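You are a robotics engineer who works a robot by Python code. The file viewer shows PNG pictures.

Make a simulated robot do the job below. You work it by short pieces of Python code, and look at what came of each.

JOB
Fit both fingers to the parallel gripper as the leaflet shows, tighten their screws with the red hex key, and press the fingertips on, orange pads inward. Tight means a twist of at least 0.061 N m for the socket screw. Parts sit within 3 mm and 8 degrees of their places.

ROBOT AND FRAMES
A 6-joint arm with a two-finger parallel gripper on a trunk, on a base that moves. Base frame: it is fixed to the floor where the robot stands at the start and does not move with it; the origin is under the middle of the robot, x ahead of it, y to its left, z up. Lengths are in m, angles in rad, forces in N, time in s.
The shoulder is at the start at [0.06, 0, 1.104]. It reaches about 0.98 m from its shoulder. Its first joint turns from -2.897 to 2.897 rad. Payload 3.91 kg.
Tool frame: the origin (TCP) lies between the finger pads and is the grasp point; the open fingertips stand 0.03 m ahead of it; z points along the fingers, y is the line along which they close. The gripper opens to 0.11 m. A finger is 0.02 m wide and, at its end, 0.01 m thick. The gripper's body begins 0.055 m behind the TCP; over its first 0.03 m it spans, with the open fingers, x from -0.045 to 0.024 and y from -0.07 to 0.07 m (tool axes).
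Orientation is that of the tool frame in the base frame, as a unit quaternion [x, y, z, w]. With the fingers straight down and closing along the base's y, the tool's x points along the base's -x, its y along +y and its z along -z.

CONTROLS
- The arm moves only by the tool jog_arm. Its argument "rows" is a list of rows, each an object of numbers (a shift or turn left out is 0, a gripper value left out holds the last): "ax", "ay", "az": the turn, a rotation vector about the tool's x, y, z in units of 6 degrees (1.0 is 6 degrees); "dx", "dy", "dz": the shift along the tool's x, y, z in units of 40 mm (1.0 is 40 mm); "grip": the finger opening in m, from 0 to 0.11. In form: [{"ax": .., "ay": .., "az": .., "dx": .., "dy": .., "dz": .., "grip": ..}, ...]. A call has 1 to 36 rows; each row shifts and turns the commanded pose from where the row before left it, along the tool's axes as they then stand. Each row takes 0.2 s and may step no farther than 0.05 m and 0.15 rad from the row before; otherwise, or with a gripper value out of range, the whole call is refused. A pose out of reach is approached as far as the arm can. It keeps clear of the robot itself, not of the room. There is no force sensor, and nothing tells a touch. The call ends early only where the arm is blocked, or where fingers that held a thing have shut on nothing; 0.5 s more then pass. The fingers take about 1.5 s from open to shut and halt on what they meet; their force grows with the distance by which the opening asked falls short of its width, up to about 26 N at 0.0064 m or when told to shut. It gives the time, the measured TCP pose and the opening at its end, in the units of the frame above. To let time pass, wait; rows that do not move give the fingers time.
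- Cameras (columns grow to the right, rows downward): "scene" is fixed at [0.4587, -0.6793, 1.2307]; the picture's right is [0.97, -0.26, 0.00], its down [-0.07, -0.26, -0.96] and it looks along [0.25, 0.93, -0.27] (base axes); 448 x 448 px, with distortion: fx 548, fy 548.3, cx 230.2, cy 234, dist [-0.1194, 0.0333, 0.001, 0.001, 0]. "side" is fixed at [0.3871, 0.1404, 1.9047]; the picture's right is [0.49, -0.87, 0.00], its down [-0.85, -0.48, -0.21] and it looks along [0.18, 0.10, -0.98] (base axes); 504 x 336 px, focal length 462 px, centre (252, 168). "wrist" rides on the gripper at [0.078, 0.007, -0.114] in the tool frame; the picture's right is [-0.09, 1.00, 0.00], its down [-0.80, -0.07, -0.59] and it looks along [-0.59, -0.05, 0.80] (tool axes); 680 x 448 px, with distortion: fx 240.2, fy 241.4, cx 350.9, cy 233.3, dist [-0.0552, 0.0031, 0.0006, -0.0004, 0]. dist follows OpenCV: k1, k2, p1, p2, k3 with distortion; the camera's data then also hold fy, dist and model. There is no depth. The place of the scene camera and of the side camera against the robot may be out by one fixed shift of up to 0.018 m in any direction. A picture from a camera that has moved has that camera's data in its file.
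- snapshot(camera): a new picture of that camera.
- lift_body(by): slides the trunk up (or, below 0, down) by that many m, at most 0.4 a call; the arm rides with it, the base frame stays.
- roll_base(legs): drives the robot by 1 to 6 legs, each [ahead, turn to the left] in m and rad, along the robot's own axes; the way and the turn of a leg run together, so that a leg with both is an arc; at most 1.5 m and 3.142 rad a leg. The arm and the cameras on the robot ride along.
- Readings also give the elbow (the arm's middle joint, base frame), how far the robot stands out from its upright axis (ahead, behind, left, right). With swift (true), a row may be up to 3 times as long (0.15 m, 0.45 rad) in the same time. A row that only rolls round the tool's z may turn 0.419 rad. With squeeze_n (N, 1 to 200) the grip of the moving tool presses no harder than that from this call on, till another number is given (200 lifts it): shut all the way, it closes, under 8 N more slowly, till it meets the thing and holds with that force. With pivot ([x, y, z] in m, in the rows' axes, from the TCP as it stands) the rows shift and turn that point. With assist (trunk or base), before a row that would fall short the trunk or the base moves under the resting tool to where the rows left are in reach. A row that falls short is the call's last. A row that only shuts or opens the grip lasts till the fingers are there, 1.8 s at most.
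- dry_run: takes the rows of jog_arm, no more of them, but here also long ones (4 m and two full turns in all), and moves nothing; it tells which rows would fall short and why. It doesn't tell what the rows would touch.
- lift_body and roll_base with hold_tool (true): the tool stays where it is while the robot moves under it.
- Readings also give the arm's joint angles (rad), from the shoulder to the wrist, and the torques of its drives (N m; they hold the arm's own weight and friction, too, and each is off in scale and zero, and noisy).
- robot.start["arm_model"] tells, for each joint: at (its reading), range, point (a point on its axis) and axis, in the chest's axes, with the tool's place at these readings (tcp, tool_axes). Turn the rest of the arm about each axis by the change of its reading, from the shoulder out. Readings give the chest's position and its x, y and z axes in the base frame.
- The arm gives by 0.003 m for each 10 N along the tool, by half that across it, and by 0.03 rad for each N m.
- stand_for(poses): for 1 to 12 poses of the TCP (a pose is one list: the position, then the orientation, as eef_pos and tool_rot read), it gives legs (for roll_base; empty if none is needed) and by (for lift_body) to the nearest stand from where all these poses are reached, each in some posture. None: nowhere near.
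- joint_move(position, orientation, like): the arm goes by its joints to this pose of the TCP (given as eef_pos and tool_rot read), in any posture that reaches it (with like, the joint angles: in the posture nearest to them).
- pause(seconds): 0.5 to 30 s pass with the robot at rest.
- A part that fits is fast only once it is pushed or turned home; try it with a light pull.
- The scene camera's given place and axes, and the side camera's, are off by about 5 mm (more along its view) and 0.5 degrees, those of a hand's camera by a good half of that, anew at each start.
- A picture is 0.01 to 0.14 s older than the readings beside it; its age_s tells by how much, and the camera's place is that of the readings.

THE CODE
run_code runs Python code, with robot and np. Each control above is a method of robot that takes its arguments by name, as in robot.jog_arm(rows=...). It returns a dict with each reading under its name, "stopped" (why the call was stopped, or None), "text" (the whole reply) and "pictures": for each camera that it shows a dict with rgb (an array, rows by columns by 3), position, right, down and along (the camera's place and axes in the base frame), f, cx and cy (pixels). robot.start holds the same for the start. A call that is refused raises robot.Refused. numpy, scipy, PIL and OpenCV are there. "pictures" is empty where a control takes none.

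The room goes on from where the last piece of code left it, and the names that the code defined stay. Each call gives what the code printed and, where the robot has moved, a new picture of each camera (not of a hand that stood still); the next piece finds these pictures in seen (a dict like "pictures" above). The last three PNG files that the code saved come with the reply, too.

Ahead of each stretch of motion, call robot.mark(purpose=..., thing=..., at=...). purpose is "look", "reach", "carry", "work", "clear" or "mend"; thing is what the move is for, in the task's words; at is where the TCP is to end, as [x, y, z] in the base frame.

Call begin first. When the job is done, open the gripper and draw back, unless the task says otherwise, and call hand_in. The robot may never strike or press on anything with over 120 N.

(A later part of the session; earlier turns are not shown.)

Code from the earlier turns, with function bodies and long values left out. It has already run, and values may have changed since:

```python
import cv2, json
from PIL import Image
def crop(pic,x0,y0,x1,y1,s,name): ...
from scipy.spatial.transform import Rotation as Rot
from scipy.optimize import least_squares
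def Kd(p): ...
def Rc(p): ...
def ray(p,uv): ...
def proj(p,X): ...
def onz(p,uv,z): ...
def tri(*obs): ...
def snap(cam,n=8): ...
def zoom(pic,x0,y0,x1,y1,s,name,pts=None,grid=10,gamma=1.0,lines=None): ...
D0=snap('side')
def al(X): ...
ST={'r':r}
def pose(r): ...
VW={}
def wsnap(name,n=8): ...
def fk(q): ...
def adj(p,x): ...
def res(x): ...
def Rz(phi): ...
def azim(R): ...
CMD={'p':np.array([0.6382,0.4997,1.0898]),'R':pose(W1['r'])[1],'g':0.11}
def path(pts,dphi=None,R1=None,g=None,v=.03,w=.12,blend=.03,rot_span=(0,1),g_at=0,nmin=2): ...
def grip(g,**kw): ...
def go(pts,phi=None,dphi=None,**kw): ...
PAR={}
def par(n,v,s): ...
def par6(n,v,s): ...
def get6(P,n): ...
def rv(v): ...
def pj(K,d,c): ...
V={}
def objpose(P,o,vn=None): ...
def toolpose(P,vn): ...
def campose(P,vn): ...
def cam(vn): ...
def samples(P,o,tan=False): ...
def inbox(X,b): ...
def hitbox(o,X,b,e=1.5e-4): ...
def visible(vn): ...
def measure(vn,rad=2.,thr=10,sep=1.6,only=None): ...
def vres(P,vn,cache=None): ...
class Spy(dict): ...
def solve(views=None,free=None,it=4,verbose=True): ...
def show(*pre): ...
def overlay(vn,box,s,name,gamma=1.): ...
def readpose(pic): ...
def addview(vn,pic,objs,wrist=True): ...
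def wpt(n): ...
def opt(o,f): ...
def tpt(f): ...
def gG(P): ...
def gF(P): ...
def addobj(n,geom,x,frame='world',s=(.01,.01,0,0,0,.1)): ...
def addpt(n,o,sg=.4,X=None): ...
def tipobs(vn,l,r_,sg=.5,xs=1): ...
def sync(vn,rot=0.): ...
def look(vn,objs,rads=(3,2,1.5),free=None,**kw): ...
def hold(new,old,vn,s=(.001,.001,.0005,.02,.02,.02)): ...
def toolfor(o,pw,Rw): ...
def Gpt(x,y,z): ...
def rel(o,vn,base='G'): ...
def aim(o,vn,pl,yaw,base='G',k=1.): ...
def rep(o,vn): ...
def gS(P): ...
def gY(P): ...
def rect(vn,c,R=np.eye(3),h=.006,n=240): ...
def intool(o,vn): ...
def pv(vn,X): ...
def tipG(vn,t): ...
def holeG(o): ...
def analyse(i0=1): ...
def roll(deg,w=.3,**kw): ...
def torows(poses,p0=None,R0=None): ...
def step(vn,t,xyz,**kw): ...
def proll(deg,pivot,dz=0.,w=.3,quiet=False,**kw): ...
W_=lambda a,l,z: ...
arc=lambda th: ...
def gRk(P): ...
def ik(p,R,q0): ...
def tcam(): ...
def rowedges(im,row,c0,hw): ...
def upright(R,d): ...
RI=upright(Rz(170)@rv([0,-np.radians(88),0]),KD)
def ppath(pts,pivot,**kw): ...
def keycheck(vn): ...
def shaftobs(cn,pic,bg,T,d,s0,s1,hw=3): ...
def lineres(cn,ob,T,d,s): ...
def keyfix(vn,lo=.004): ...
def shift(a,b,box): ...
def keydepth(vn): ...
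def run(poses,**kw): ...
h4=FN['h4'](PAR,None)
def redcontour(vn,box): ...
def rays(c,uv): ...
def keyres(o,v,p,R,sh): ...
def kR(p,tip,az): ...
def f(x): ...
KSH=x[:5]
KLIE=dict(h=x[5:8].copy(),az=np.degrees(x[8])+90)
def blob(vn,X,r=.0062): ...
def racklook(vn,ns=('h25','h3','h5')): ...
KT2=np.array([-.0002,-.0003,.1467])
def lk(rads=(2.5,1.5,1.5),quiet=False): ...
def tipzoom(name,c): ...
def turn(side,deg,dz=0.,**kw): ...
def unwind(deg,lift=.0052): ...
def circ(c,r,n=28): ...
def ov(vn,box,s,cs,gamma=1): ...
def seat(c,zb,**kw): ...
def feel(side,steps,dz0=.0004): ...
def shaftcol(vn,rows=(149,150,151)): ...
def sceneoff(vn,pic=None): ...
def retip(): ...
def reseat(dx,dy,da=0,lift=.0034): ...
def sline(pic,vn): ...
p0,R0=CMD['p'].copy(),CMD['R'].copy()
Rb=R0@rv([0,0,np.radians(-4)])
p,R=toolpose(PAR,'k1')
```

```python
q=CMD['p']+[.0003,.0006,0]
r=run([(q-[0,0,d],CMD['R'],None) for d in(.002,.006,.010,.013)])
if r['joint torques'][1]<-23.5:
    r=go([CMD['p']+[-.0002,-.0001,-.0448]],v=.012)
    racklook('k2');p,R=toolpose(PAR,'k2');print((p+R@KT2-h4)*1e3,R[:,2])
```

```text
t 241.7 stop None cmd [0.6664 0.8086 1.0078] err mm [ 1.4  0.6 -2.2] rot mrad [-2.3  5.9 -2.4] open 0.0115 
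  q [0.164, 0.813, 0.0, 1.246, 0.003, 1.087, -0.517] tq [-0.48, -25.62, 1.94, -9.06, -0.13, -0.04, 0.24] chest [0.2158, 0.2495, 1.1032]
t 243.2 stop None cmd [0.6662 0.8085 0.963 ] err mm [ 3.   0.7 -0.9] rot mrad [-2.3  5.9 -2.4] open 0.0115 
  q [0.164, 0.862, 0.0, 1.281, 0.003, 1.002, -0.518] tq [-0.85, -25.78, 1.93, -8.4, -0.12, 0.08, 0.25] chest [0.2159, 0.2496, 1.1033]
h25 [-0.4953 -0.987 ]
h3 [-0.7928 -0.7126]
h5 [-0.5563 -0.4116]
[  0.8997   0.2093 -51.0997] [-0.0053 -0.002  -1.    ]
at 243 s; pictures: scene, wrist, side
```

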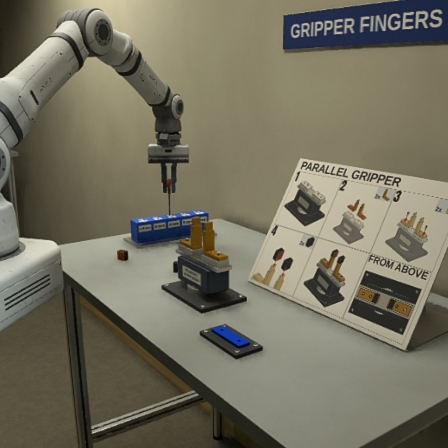

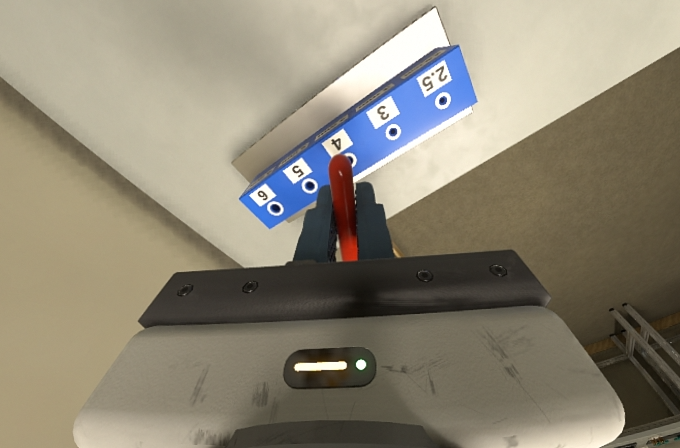

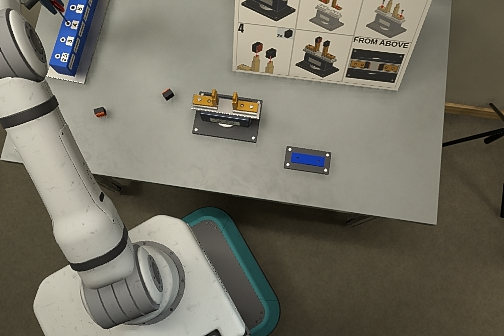

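```python
robot.mark(purpose="clear",thing="red hex key",at=CMD['p'].tolist())
sync('k2',.6);grip(.098,quiet=True,squeeze_n=20)
HC=h4+[0,0,.0935];KH=np.array([-.001,0,.0246]);pf=HC-RI@KH
robot.mark(purpose="reach",thing="red hex key",at=pf.tolist())
sm=lambda t:(lambda s:s*s*(3-2*s)*.5+.5*s)(np.clip(t,0,1))
R0=CMD['R'].copy();h0=R0.T@(HC-CMD['p']);rvv=Rot.from_matrix((rv([0,0,np.radians(-90)])@R0).T@RI).as_rotvec()
PS=[];n=23
for i in range(1,n+1):
    t=i/n;R=rv([0,0,np.radians(-90)*sm(t/.68)])@R0@rv(rvv*sm((t-.22)/.78));PS.append((HC-R@(h0+(KH-h0)*sm(t/.6)),R,None))
print([round(float(np.linalg.norm([r.get(a,0) for a in('ax','ay','az')])*.1047),3) for r in torows(PS)])
run(PS)
addview('k3',wsnap('k3'),[]);V['k3']['cmd']=(CMD['p'].copy(),CMD['R'].copy())
def handle_in_tool(vn):
    o,v=rays(tcam(),redcontour(vn,(280,135,420,245)));p,R=toolpose(PAR,vn);up=R.T@[0,0,1]
    def fr(x):
        ax=np.array([0,np.cos(x[3]),np.sin(x[3])]);ax-=up*(ax@up);ax/=np.linalg.norm(ax);return keyres(o,v,x[:3],np.c_[ax,np.cross(up,ax),up],KSH)
    return least_squares(fr,np.r_[KH,0],loss='soft_l1',f_scale=.2,x_scale=.001).x
p,R=toolpose(PAR,'k3');print(R.T@(HC-p),handle_in_tool('k3'),handle_in_tool('w43'))
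zoom(VW['k3'],260,10,440,240,4,'a.png',pts=pv('k3',[HC,h4]))
```

```text
sync mm [ 1.76  0.68 -1.3 ] mrad [-2.   5.3 -4.3]
[0.059, 0.076, 0.091, 0.102, 0.112, 0.128, 0.138, 0.145, 0.15, 0.152, 0.152, 0.149, 0.144, 0.137, 0.128, 0.111, 0.102, 0.097, 0.091, 0.083, 0.074, 0.062, 0.05]
Traceback (most recent call last):
  File "code93", line 12, in <module>
    run(PS)
    ~~~^^^^
  File "code58", line 7, in run
    r=_run(poses,**kw)
  File "code9", line 38, in run
    r=robot.jog_arm(rows=torows(ch),**kw);ST['r']=r
Refused: row 10 steps farther than a row can; nothing moved
at 245 s; pictures: scene, wrist, side
```

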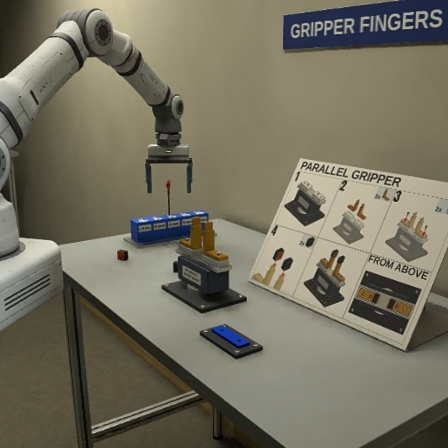

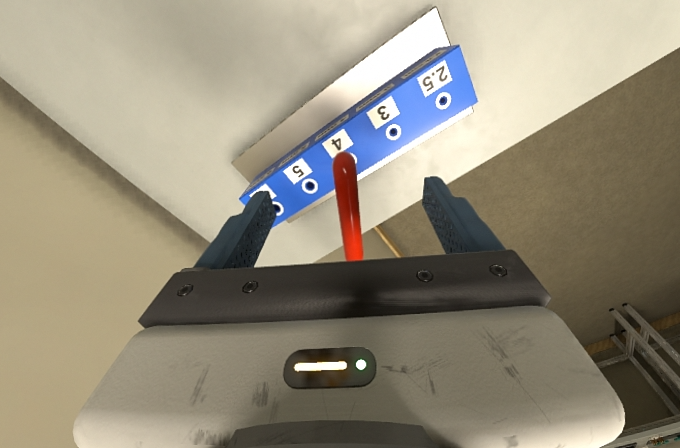

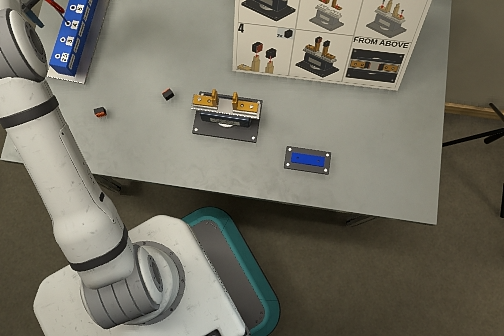

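```python
PS=[];n=25
for i in range(1,n+1):
    t=i/n;R=rv([0,0,np.radians(-90)*sm(t/.68)])@R0@rv(rvv*sm((t-.22)/.78));PS.append((HC-R@(h0+(KH-h0)*sm(t/.6)),R,None))
run(PS)
addview('k3',wsnap('k3'),[]);V['k3']['cmd']=(CMD['p'].copy(),CMD['R'].copy())
def handle_in_tool(vn):
    o,v=rays(tcam(),redcontour(vn,(280,135,420,245)));p,R=toolpose(PAR,vn);up=R.T@[0,0,1]
    def fr(x):
        ax=np.array([0,np.cos(x[3]),np.sin(x[3])]);ax-=up*(ax@up);ax/=np.linalg.norm(ax);return keyres(o,v,x[:3],np.c_[ax,np.cross(up,ax),up],KSH)
    return least_squares(fr,np.r_[KH,0],loss='soft_l1',f_scale=.2,x_scale=.001).x
p,R=toolpose(PAR,'k3');print(R.T@(HC-p),handle_in_tool('k3'),handle_in_tool('w43'))
zoom(VW['k3'],260,10,440,240,4,'a.png',pts=pv('k3',[HC,h4]))
```

```text
t 250.2 stop None cmd [0.6418 0.8123 0.9598] err mm [0.6 0.6 1.1] rot mrad [ 2.  -1.3 -2.7] open 0.0981 
  q [-0.19, 1.045, 0.0, 1.585, -1.698, 1.459, 2.642] tq [-1.05, -24.41, 2.01, -6.51, -0.55, 1.29, 0.21] chest [0.2158, 0.2497, 1.1033]
[-0.0005  0.0004  0.0248] [ 0.0003 -0.0002  0.0236 -0.0143] [-0.0032  0.0001  0.0252 -0.0226]
at 250 s; pictures: scene, wrist, side, a.png
```

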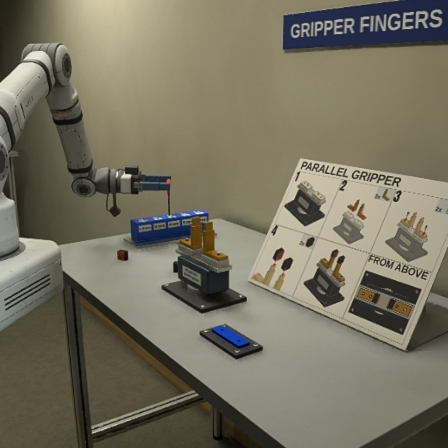

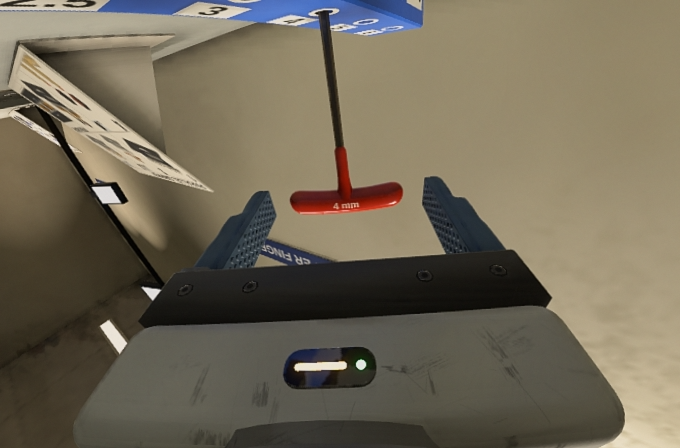

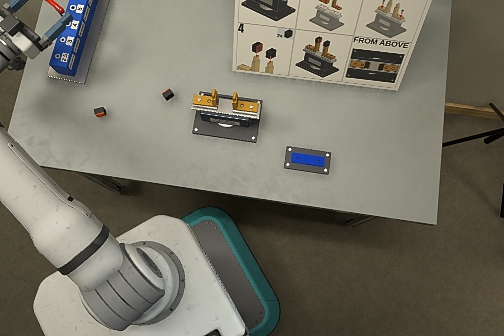

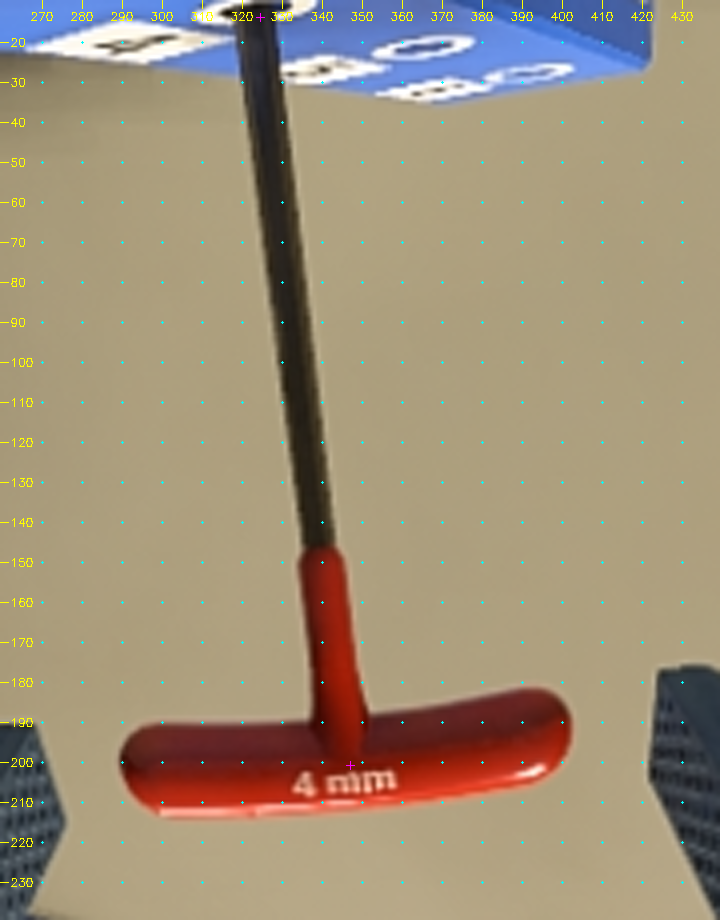

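```python
sync('k3',.5)
q=CMD['p']+CMD['R']@[.0005,0,-.001]
run([(q,CMD['R'],None),(q,CMD['R'],0.)],squeeze_n=8)
addview('k4',wsnap('k4'),[]);x=handle_in_tool('k4');print(x)
p,R=toolpose(PAR,'k4');KH=x[:3]+[.0006,0,-.0005];KD=R.T@[0,0,-1];KT=KH+.145*KD;print(KH,KT)
if .069<ST['r']['opening']<.073:
    Rf=Rz(KLIE['az']);hf=np.r_[KLIE['h'][:2],PAR['zt']+.007]
    robot.mark(purpose="carry",thing="red hex key",at=(hf-Rf@KH).tolist())
    p0=CMD['p'].copy();pre=[(p0+[0,0,d],CMD['R'],None) for d in(.003,.011,.024,.040,.056)]
    CMD['p']=pre[-1][0];hh=CMD['p']+CMD['R']@KH
    main=ppath([hh+[0,0,.04],W_(.99,.25,.995),hf+[0,0,.05],hf+[0,0,.016]],KH,R1=Rf,dphi=KLIE['az']-170,rot_span=(.08,.8),blend=.06,v=.03,w=.11);CMD['p']=p0
    print(np.array([al(p+R@KT) for p,R,g in main]).round(3).tolist())
    run(pre+main)
    look('k5',['G'],rads=(3,2,1.5));p,R=toolpose(PAR,'k5');print(p+R@KH-hf,p+R@KT)
```

```text
sync mm [-0.23 -0.28  0.54] mrad [ 1.6 -0.  -2. ]
t 252.7 stop None cmd [0.6406 0.8122 0.9599] err mm [0.  0.  0.3] rot mrad [ 2.7 -1.4 -0.3] open 0.0716 
  q [-0.192, 1.045, 0.0, 1.587, -1.698, 1.461, 2.646] tq [-0.56, -24.11, 1.82, -5.28, -0.45, 1.14, 0.19] chest [0.2158, 0.2496, 1.1033]
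[-0.0002  0.0001  0.0247 -0.0151]
[0.0004 0.0001 0.0242] [ 0.1453 -0.0014  0.0292]
[[0.909, 0.516, 0.876], [0.91, 0.516, 0.894], [0.91, 0.502, 0.906], [0.904, 0.487, 0.902], [0.898, 0.473, 0.9], [0.894, 0.458, 0.9], [0.89, 0.445, 0.901], [0.887, 0.431, 0.903], [0.885, 0.417, 0.907], [0.884, 0.402, 0.912], [0.885, 0.387, 0.919], [0.887, 0.372, 0.925], [0.89, 0.358, 0.928], [0.894, 0.345, 0.928], [0.898, 0.335, 0.924], [0.903, 0.328, 0.918], [0.908, 0.32, 0.912], [0.913, 0.31, 0.89], [0.917, 0.3, 0.868], [0.92, 0.293, 0.844], [0.92, 0.293, 0.825], [0.92, 0.293, 0.819]]
t 258.6 stop None cmd [0.8836 0.5377 0.8484] err mm [ 0.  -1.6  0.8] rot mrad [-0.9 -3.9 -2.8] open 0.0715 
  q [0.688, 1.075, 0.0, 1.189, -0.002, 0.874, 0.834] tq [-0.92, -26.62, 2.06, -8.38, 0.01, 0.07, 0.22] chest [0.2159, 0.2495, 1.1033]
k5:18/0.05
[ 0.0009 -0.0024  0.0163] [0.755  0.6012 0.819 ]
at 259 s; pictures: scene, wrist, side
```

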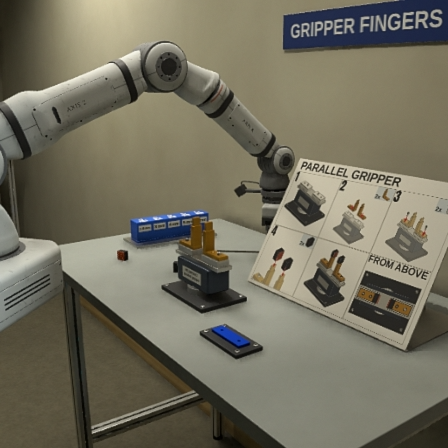

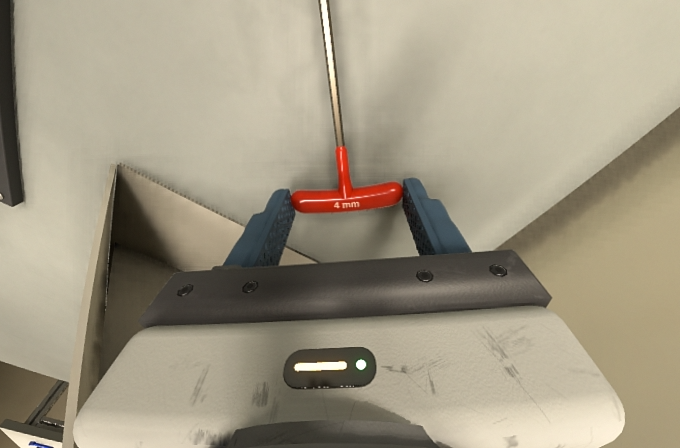

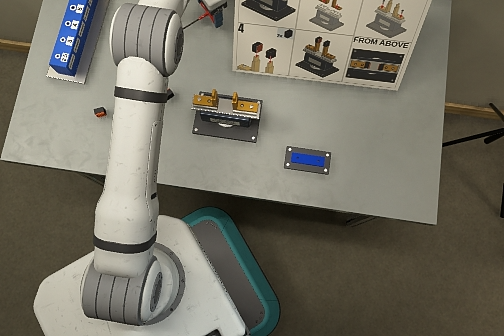

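```python
d_=snap('side',4)
def moved(a,b,box):
    x0,y0,x1,y1=box;f=lambda p:np.float32(p['rgbf'][y0:y1,x0:x1].mean(2))
    return cv2.findTransformECC(f(a),f(b),np.eye(2,3,dtype=np.float32),cv2.MOTION_EUCLIDEAN)[1].round(3).tolist()
print(KLIE,moved(D0,d_,(260,5,420,85)),moved(D0,d_,(42,10,70,70)))
KLIE['az']=115.45;Rf=Rz(115.45);sync('k5')
robot.mark(purpose="carry",thing="red hex key",at=(hf-Rf@KH).tolist())
go([hf-Rf@KH+[0,0,.006]],phi=115.45,w=.13)
look('k6',['G'],rads=(3,2,1.5));p,R=toolpose(PAR,'k6');print(p+R@KH-hf,p+R@KT,p[2]-.03-PAR['zt'])
go([CMD['p']-[0,0,p[2]-.03-PAR['zt']-.0014]],v=.003)
look('k7',['G'],rads=(3,2,1.5));p,R=toolpose(PAR,'k7');print(p+R@KH-hf,p+R@KT,p[2]-.03-PAR['zt'])
```

```text
{'h': array([0.8832, 0.5379, 0.8082]), 'az': np.float64(152.6164057352039)} [[1.0, 0.0, -0.024000000208616257], [-0.0, 1.0, 0.04899999871850014]] [[1.0, 0.0, -0.006000000052154064], [-0.0, 1.0, 0.004000000189989805]]
sync mm [ 0.85 -2.39  0.29] mrad [-0.7 -3.5 -2.1]
t 260.5 stop None cmd [0.8833 0.5375 0.8384] err mm [-1.6  2.2  0.3] rot mrad [-5.5 -1.2  0.5] open 0.0715 
  q [0.681, 1.093, 0.0, 1.183, -0.007, 0.866, 1.491] tq [-0.65, -27.12, 1.82, -8.78, -0.03, 0.23, 0.21] chest [0.2158, 0.2495, 1.1033]
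k6:78/0.21
[-0.0014  0.0019  0.0061] [0.8183 0.67   0.8086] 0.007304770888960199
t 261.2 stop None cmd [0.8833 0.5375 0.8325] err mm [-0.6  1.9  0.6] rot mrad [-5.5 -1.2  2.2] open 0.0715 
  q [0.681, 1.101, 0.0, 1.18, -0.005, 0.86, 1.487] tq [-0.97, -27.55, 1.82, -8.43, 0.13, 0.07, 0.21] chest [0.2159, 0.2495, 1.1033]
k7:85/0.21
[-0.001   0.0013  0.0011] [0.8184 0.6694 0.8037] 0.0022516539160905014
at 261 s; pictures: scene, wrist, side
```

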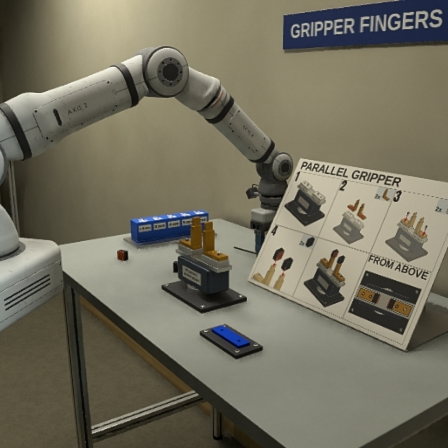

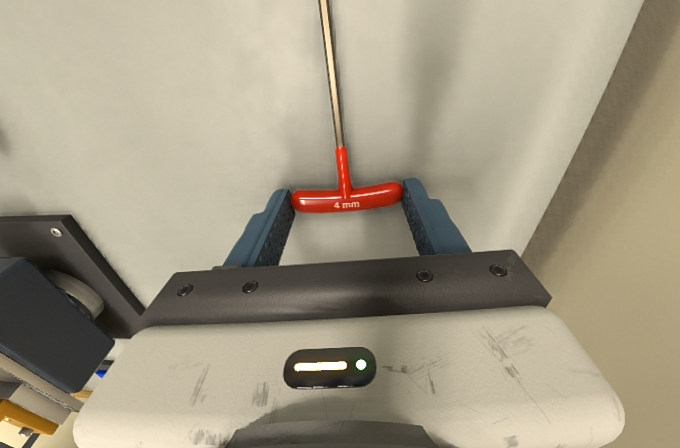

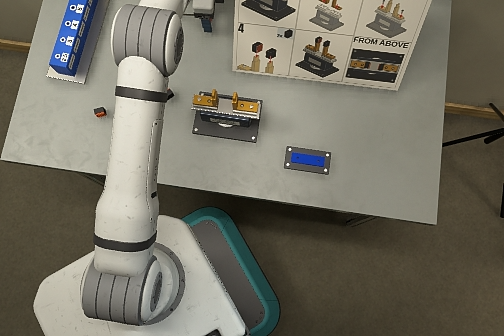

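```python
T1=onz(cam('D'),(98.5,109.5),.824);T2=onz(cam('D'),(167.5,93),.824);print(T1,T2)
def tiles(X,vs,name,h=34,s=6,ov_=False):
    ims=[]
    for vn in vs:
        u=pv(vn,X-[0,0,.011])[0];x0=int(np.clip(u[0]-h,0,680-2*h));y0=int(np.clip(u[1]-h,0,448-2*h))
        if ov_: overlay(vn,(x0,y0,x0+2*h,y0+2*h),s,'t.png',gamma=.7)
        else: zoom(VW[vn],x0,y0,x0+2*h,y0+2*h,s,'t.png',gamma=.7)
        ims.append(np.array(Image.open('t.png')))
    Image.fromarray(np.vstack([np.hstack(ims[:3]),np.hstack(ims[3:6])])).save(name)
tiles(T1,['w1','w5','w23','w25','w37','w41'],'a.png');tiles(T2,['w2','w3','w5','w18','w25','w35'],'b.png')
zoom(VW['w30'],100,0,260,110,7,'c.png')
import os;os.remove('t.png')
```

```text
[0.5227 0.6394 0.824 ] [0.6423 0.5147 0.824 ]
at 261 s; pictures: a.png, b.png, c.png
```

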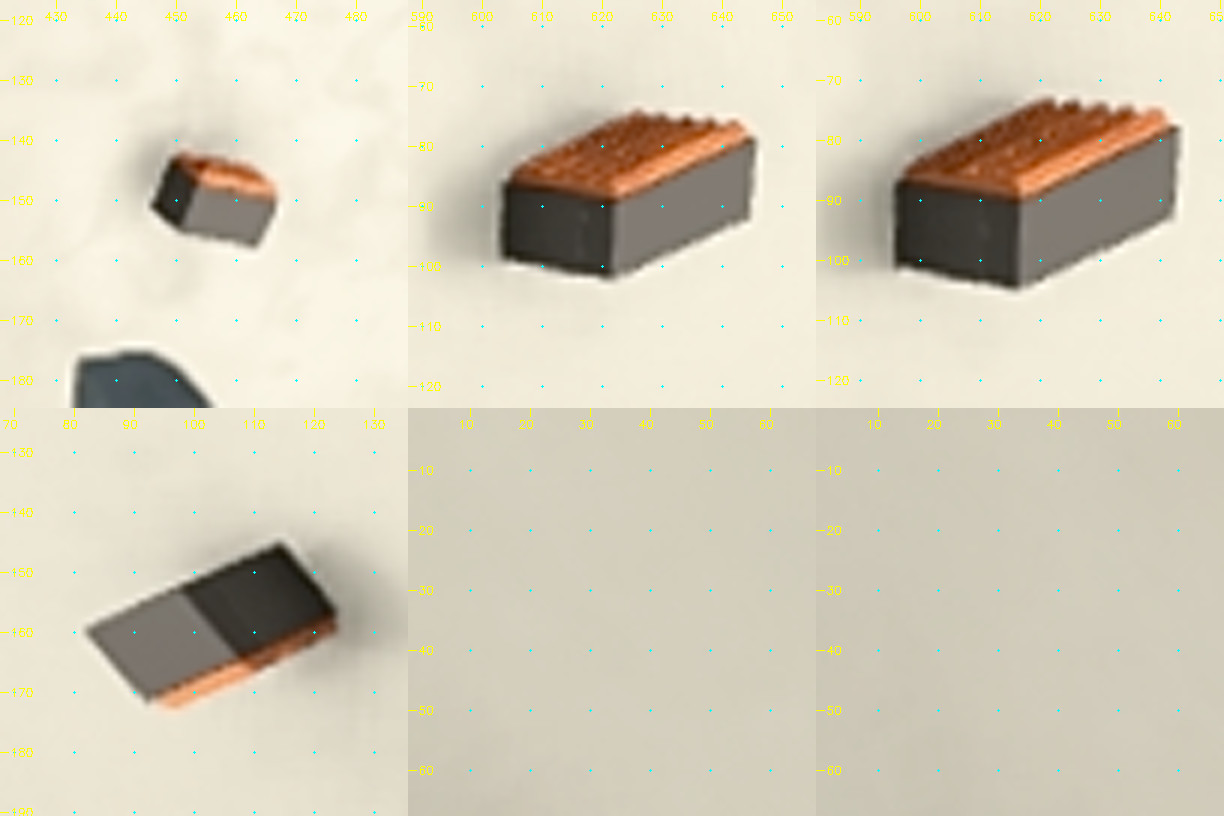

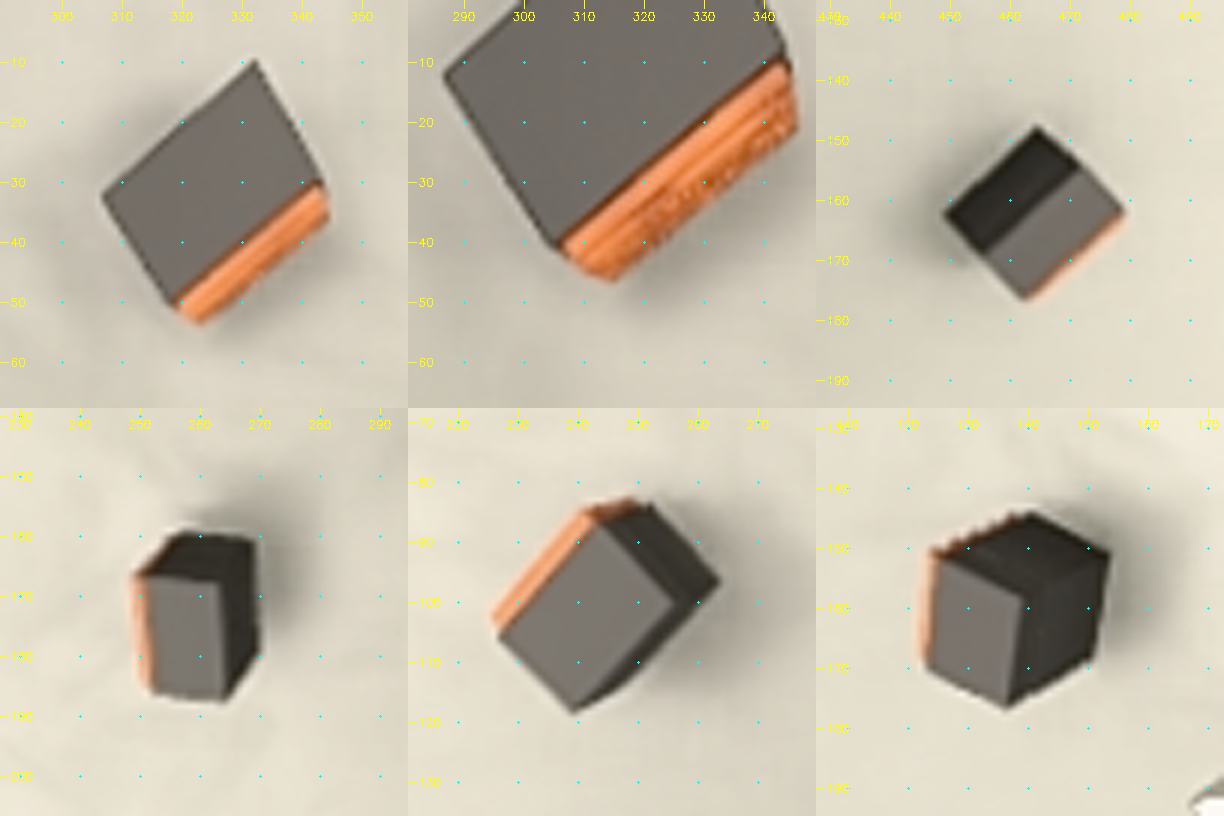

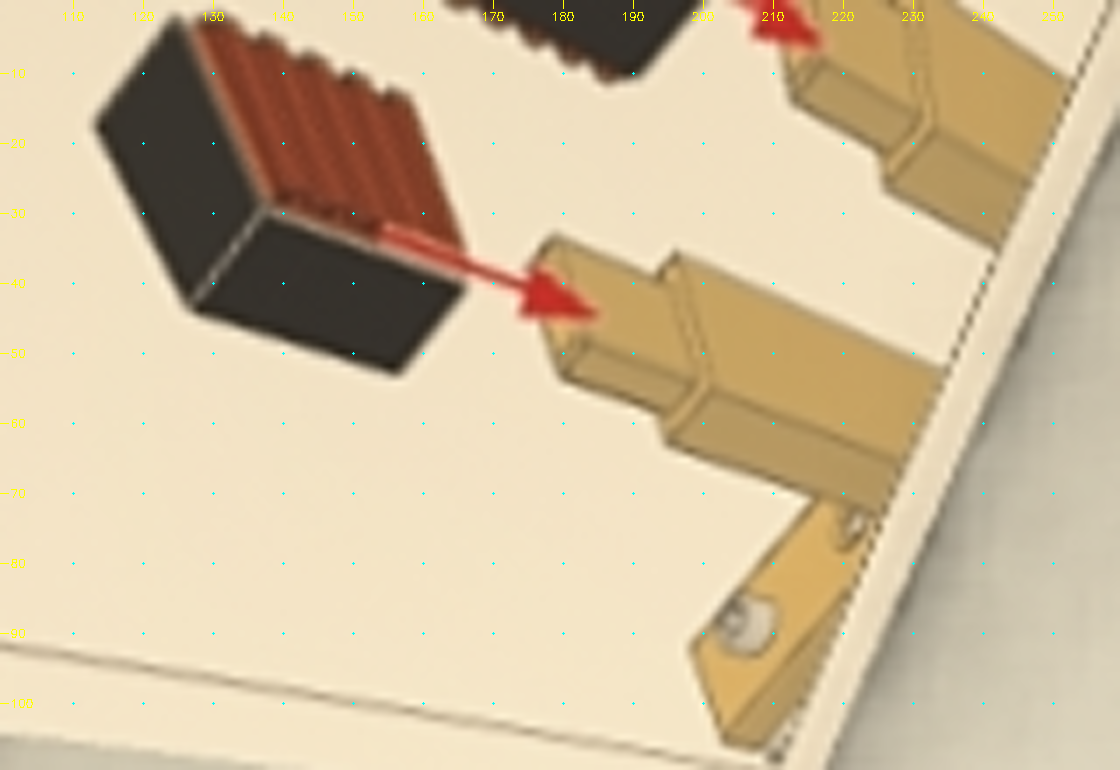

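```python
for k,v in dict(a=.007,b=.011,h=.022,t=.002).items(): par('p_'+k,v,.003)
def gT(P):
    a,b,h,t=[P['p_'+k] for k in 'abht'];return [[-a,a,-b,b,0,h]],[],[[a,a+t,-b+.0007,b-.0007,.0007,h-.0012]]
for n,vn,cs in(('T2','w2',[(306.5,32.5),(332.2,9.7),(343.3,29.5),(318,50.5)]),('T1','w25',[(82,159.7),(98.3,152),(109.3,164.5),(92.5,171.5)])):
    X=np.array([onz(cam(vn),c,PAR['zt']+.022) for c in cs]);c=X.mean(0);d=X[2:].mean(0)-X[:2].mean(0);print(n,c,np.linalg.norm(d),np.linalg.norm(X[0]-X[1]))
    addobj(n,gT,[c[0],c[1],0,0,0,np.arctan2(d[1],d[0])])
vs=['w1','w2','w3','w5','w7','w18','w23','w25','w35','w37','w41','w56','w91','w125']
for vn in vs: V[vn]['objs']=V[vn]['objs']+['T1','T2']
for rad in(3,2,1.5,1.2):
    for vn in vs: measure(vn,rad,only=['T1','T2'])
    solve(vs,free=['T1.','T2.','p_'],it=3,verbose=False)
show('T1.','T2.','p_');print(np.degrees([PAR['T1.c'],PAR['T2.c']]))
tiles(T1,['w1','w5','w23','w25','w56','w7'],'a.png',ov_=True);tiles(T2,['w2','w41','w5','w18','w25','w35'],'b.png',ov_=True);os.remove('t.png')
```

```text
T2 [0.6427 0.5163 0.8232] 0.013676310866101576 0.023327060339173023
T1 [0.5222 0.6383 0.8232] 0.013616161256724863 0.02415442874230635
T1.x=521.40(0.04) T1.y=639.09(0.06) T1.z=0.00(0.00) T1.a=0.00(0.00) T1.b=0.00(0.00) T1.c=-2368.80(4.68)
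T2.x=642.96(0.03) T2.y=516.26(0.02) T2.z=0.00(0.00) T2.a=0.00(0.00) T2.b=0.00(0.00) T2.c=1179.07(3.12)
p_a=7.05(0.02) p_b=11.68(0.02) p_h=22.91(0.04) p_t=2.00(3.00)
[-135.7223   67.5557]
at 261 s; pictures: a.png, b.png
```

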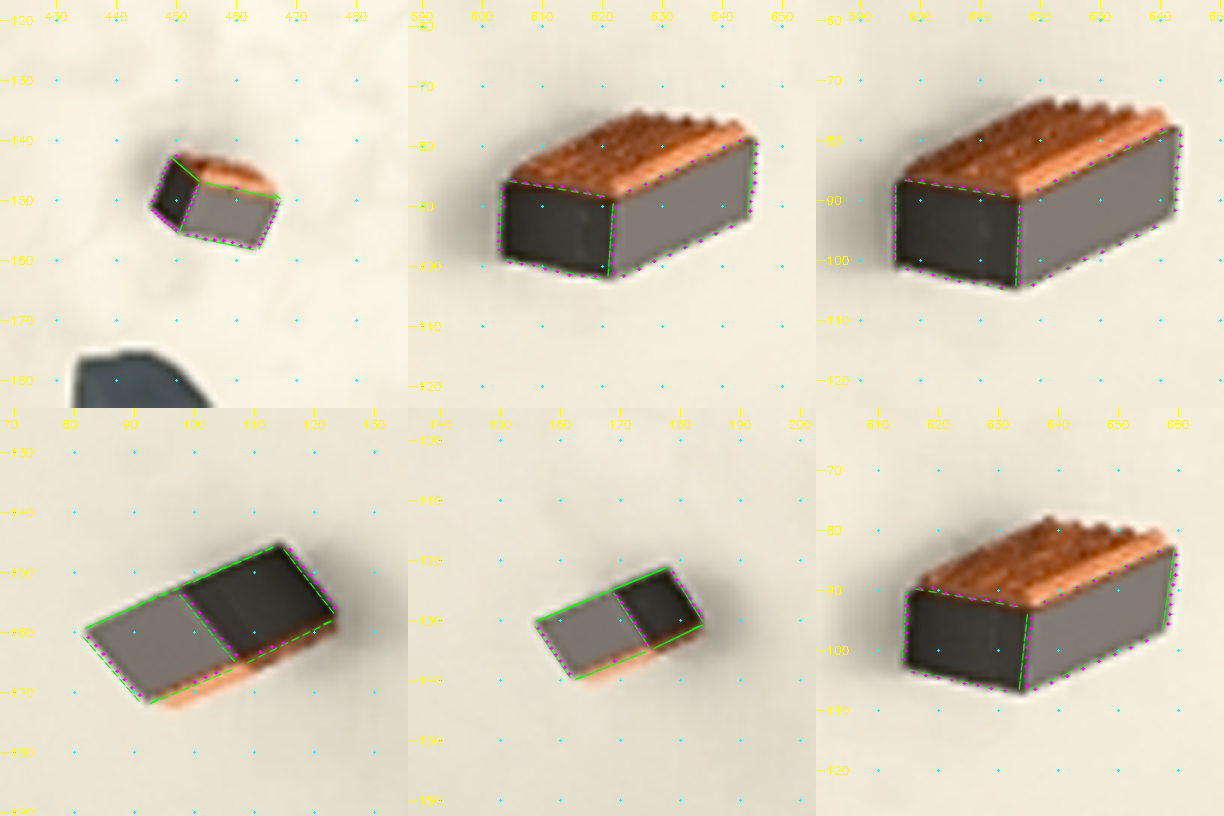

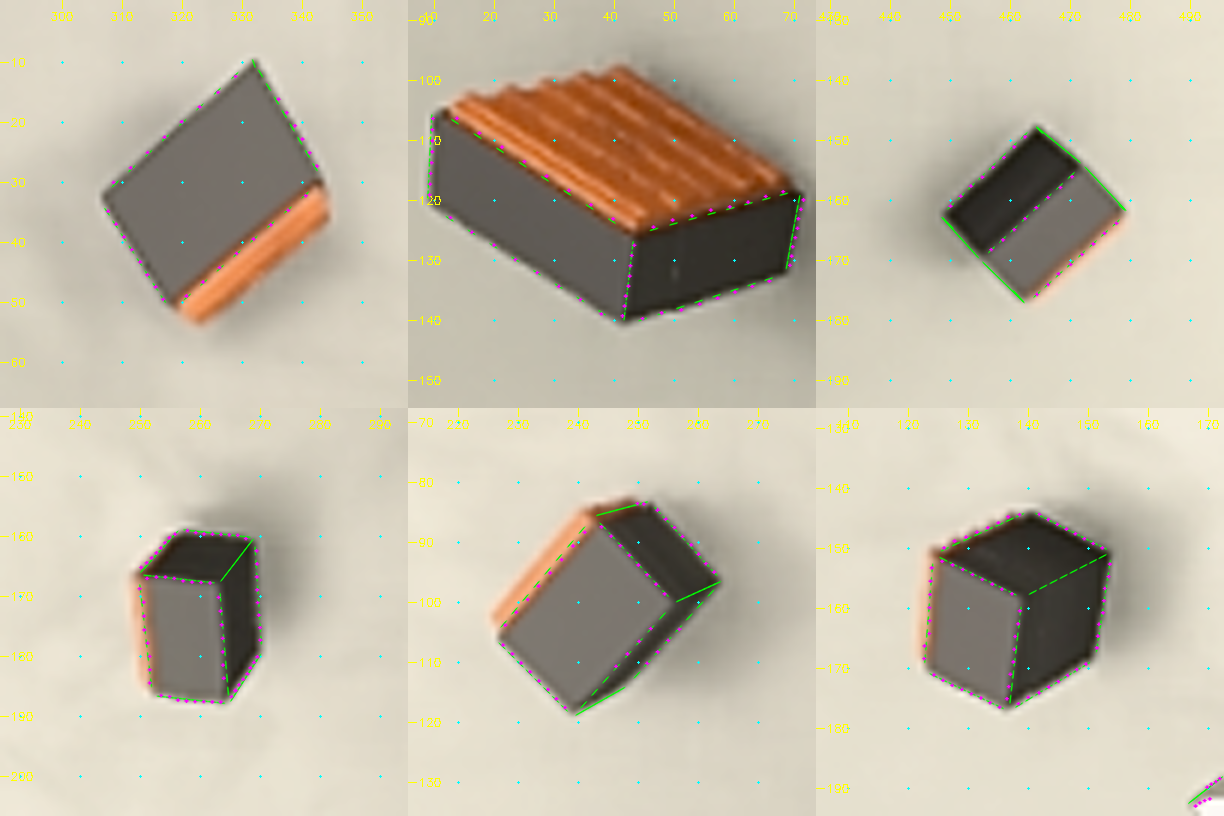

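```python
robot.mark(purpose="clear",thing="red hex key",at=(CMD['p']+[0,0,.05]).tolist())
sync('k7',.4);q=CMD['p']-[0,0,.0006]
run([(q,CMD['R'],None),(q,CMD['R'],.088)],quiet=True,squeeze_n=200)
pT=objpose(PAR,'T2')[0];azT=np.degrees(PAR['T2.c'])+180
robot.mark(purpose="reach",thing="fingertip",at=(pT+[0,0,.036]).tolist())
go([CMD['p']+[0,0,.06],W_(.93,.26,.93),pT+[0,0,.13],pT+[0,0,.068]],phi=azT,blend=.04,rot_span=(.22,.88),w=.145,v=.035,g=.042,g_at=.15)
look('t1',['G','FLb','FR','T1','T2'],rads=(3,2,1.2));sync('t1',.4);print(intool('T2','t1'))
overlay('t1',(300,140,400,220),9,'a.png',gamma=.7)
d_=snap('side',4);print(moved(D0,d_,(148,0,220,32)))
```

```text
sync mm [-1.02  1.46  0.96] mrad [-4.8 -0.5  1.6]
t 267.6 stop None cmd [0.643  0.5163 0.8692] err mm [ 0.6  1.5 -0.8] rot mrad [-5.  -3.3 -5.3] open 0.0415 
  q [0.539, 0.651, 0.0, 2.089, -0.014, 0.401, -0.66] tq [-0.9, -19.34, 1.88, -5.0, 0.0, 0.13, 0.24] chest [0.2159, 0.2496, 1.1033]
t1:171/0.24
sync mm [ 0.52  1.91 -0.22] mrad [-4.1 -2.3 -5.3]
[ 0.0018 -0.      0.0678]
[[1.0, -0.0020000000949949026, -0.12300000339746475], [0.0020000000949949026, 1.0, -0.2879999876022339]]
at 268 s; pictures: scene, wrist, side, a.png
```

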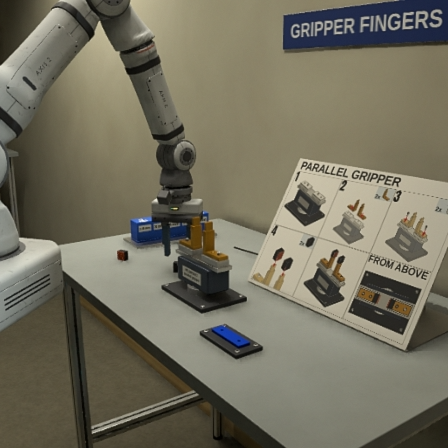

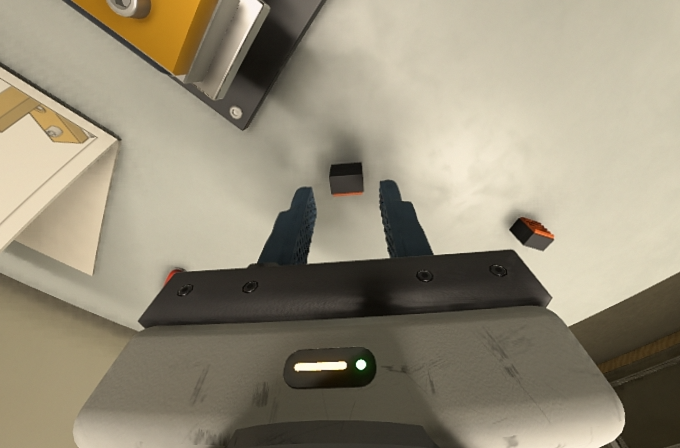

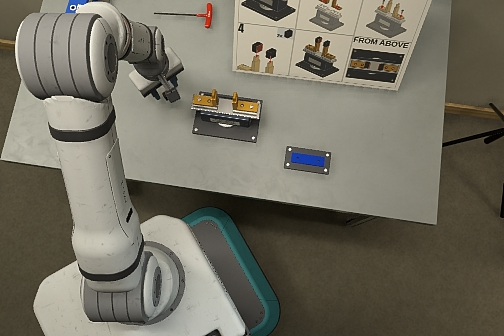

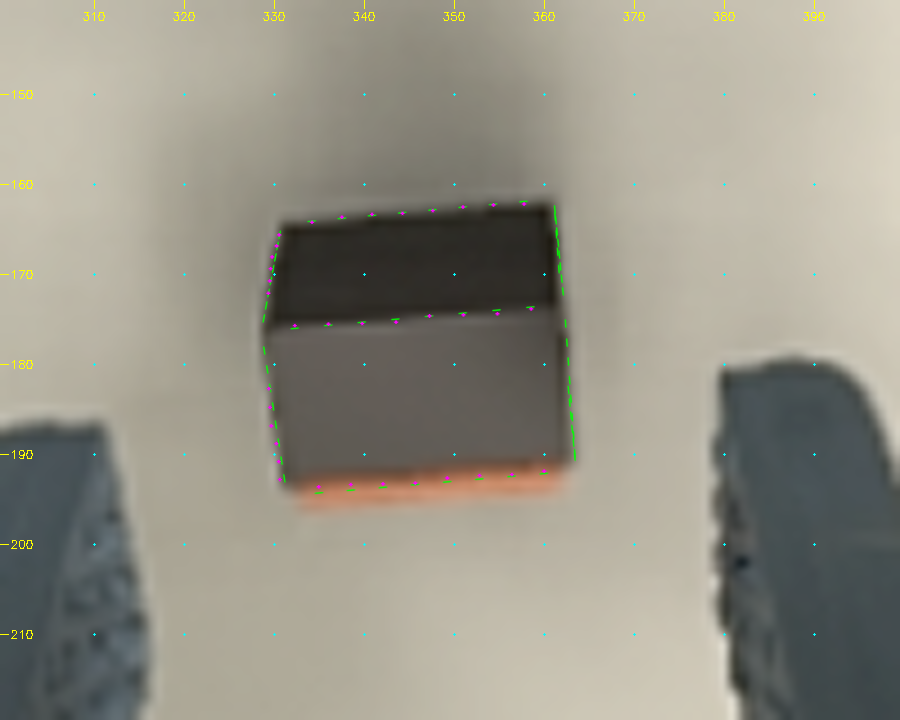

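```python
go([pT+[0,0,.036]],phi=azT,v=.012)
look('t2',['G','T1','T2'],rads=(3,2,1.2));e=intool('T2','t2');print(e)
if abs(e[1])<.002 and abs(e[0])<.002:
    grip(0.)
    addobj('T2b',gT,get6(PAR,'T2'),s=(.001,.001,.0001,.004,.004,.02))
    look('t3',['G','T1','T2b'],free=['T2b.'],rads=(2,1.5,1.2));hold('T2h','T2b','t3');show('T2h.')
    overlay('t3',(305,165,390,230),11,'a.png',gamma=.6)
```

```text
t 268.7 stop None cmd [0.643  0.5163 0.8372] err mm [ 0.3 -0.7 -1.8] rot mrad [4.4 0.6 0.3] open 0.0415 
  q [0.548, 0.726, 0.0, 2.082, 0.012, 0.333, -0.7] tq [-1.02, -20.16, 1.81, -4.31, 0.07, 0.09, 0.21] chest [0.2158, 0.2494, 1.1033]
t2:122/0.26
[0.     0.0005 0.0348]
t 269.5 stop None cmd [0.643  0.5163 0.8372] err mm [ 0.4 -0.6 -1.9] rot mrad [4.4 0.6 0.3] open 0.0232 
  q [0.548, 0.726, 0.0, 2.082, 0.012, 0.332, -0.7] tq [-0.66, -19.62, 2.06, -4.46, 0.0, 0.21, 0.22] chest [0.2158, 0.2495, 1.1032]
t3:115/0.27
T2h.x=0.27(0.00) T2h.y=-0.26(0.00) T2h.z=34.45(0.00) T2h.a=2.29(0.00) T2h.b=6.89(0.00) T2h.c=-3135.82(0.00)
at 270 s; pictures: scene, wrist, side, a.png
```

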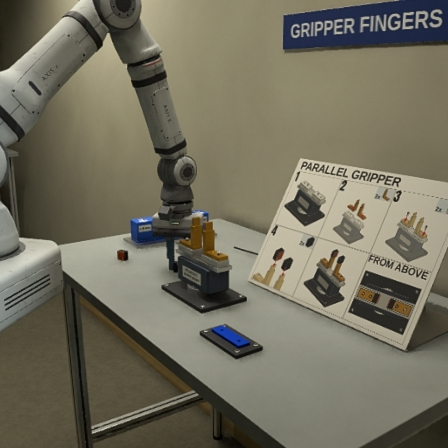

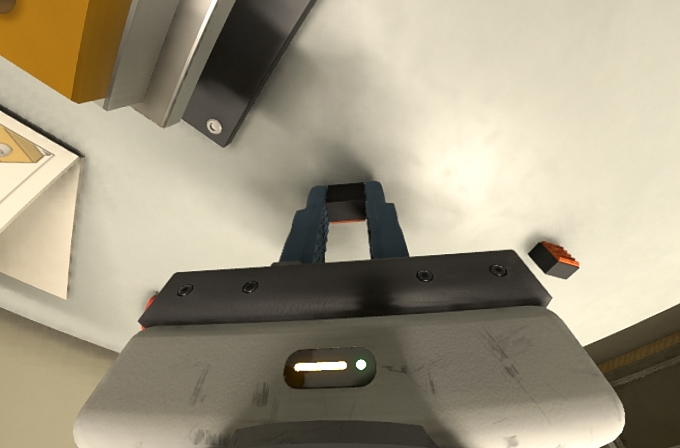

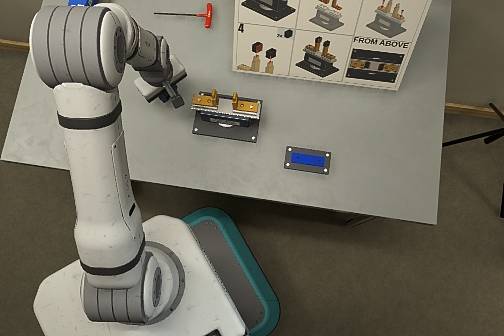

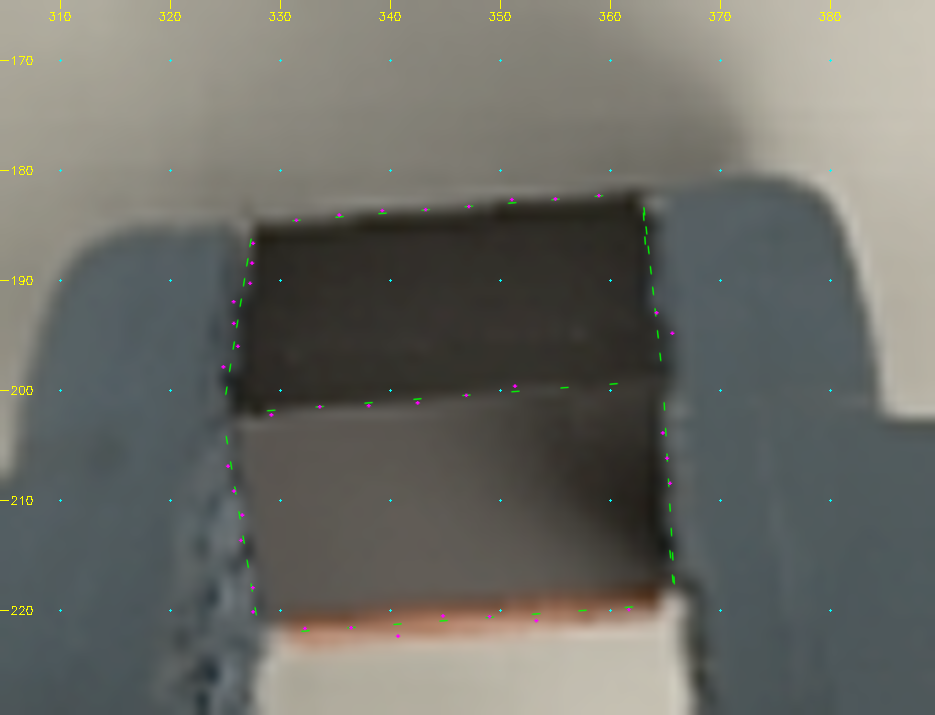

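```python
addobj('T2h',gT,[.0001,.0001,.0347,0,.003,-np.pi],frame='tool',s=(.0004,.0002,.0003,.003,.01,.004))
sync('t3',.3)
ZT=PAR['g_jz']+PAR['f_th'];ZS=PAR['g_jz']+PAR['f_uh']
tp,tR=toolfor('T2h',Gpt(0,-.023,ZT),rv([0,0,PAR['G.c']+np.pi/2]))
robot.mark(purpose="carry",thing="fingertip",at=tp.tolist())
go([np.r_[CMD['p'][:2],1.035],np.r_[tp[:2],1.035],tp+[0,0,.012]],phi=azim(tR),blend=.06,rot_span=(.3,.9),v=.035)
addobj('FRb',gF,get6(PAR,'FR'),frame='G',s=(.0005,.0005,.0002,0,0,.02));addobj('FLc',gF,get6(PAR,'FLb'),frame='G',s=(.0005,.0005,.0002,0,0,.02))
late=['w%d'%i for i in(100,102,106,107,108,110,112,113,119,125)]
for vn in late: V[vn]['objs']=['G','Y','FLc','FRb'];measure(vn,1.5)
look('t4',['G','Y','FRb','FLc','T2h'],rads=(3,2,1.2),free=['FRb.'])
solve(late+['t4'],free=['FRb.','FLc.','t4.']+[v+'.' for v in late],verbose=False);show('FRb.','FLc.')
def trel(o,vn,f):
    p,R=rel(o,vn,f);R=R@rv([0,0,np.pi]);print(vn,'rel to finger mm',(p*1e3).round(2),'rot mrad',(Rot.from_matrix(R).as_rotvec()*1e3).round(1),ST['r']['joint torques']);return p
trel('T2h','t4','FRb');overlay('t4',(300,110,395,230),8,'a.png',gamma=.7)
```

```text
sync mm [ 0.91 -0.36 -1.53] mrad [6.2 1.8 2.1]
t 272.6 stop None cmd [0.6758 0.3381 1.0095] err mm [-1.  -1.5  1.2] rot mrad [-2.2  3.9 -2.3] open 0.0232 
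  q [0.955, 0.319, 0.0, 2.112, -0.003, 0.714, -1.847] tq [-1.43, -15.11, 1.76, -6.56, -0.01, 0.09, 0.29] chest [0.2157, 0.2494, 1.1033]
t4:207/0.29
FRb.x=-0.05(0.03) FRb.y=-23.14(0.04) FRb.z=95.72(0.09) FRb.a=0.00(0.00) FRb.b=0.00(0.00) FRb.c=-1556.92(1.20)
FLc.x=0.01(0.03) FLc.y=23.19(0.04) FLc.z=95.79(0.09) FLc.a=0.00(0.00) FLc.b=0.00(0.00) FLc.c=1580.40(1.02)
t4 rel to finger mm [ 0.15 -0.9  79.04] rot mrad [ -4.6  -3.8 -16.2] [-1.43, -15.11, 1.76, -6.56, -0.01, 0.09, 0.29]
at 273 s; pictures: scene, wrist, side, a.png
```

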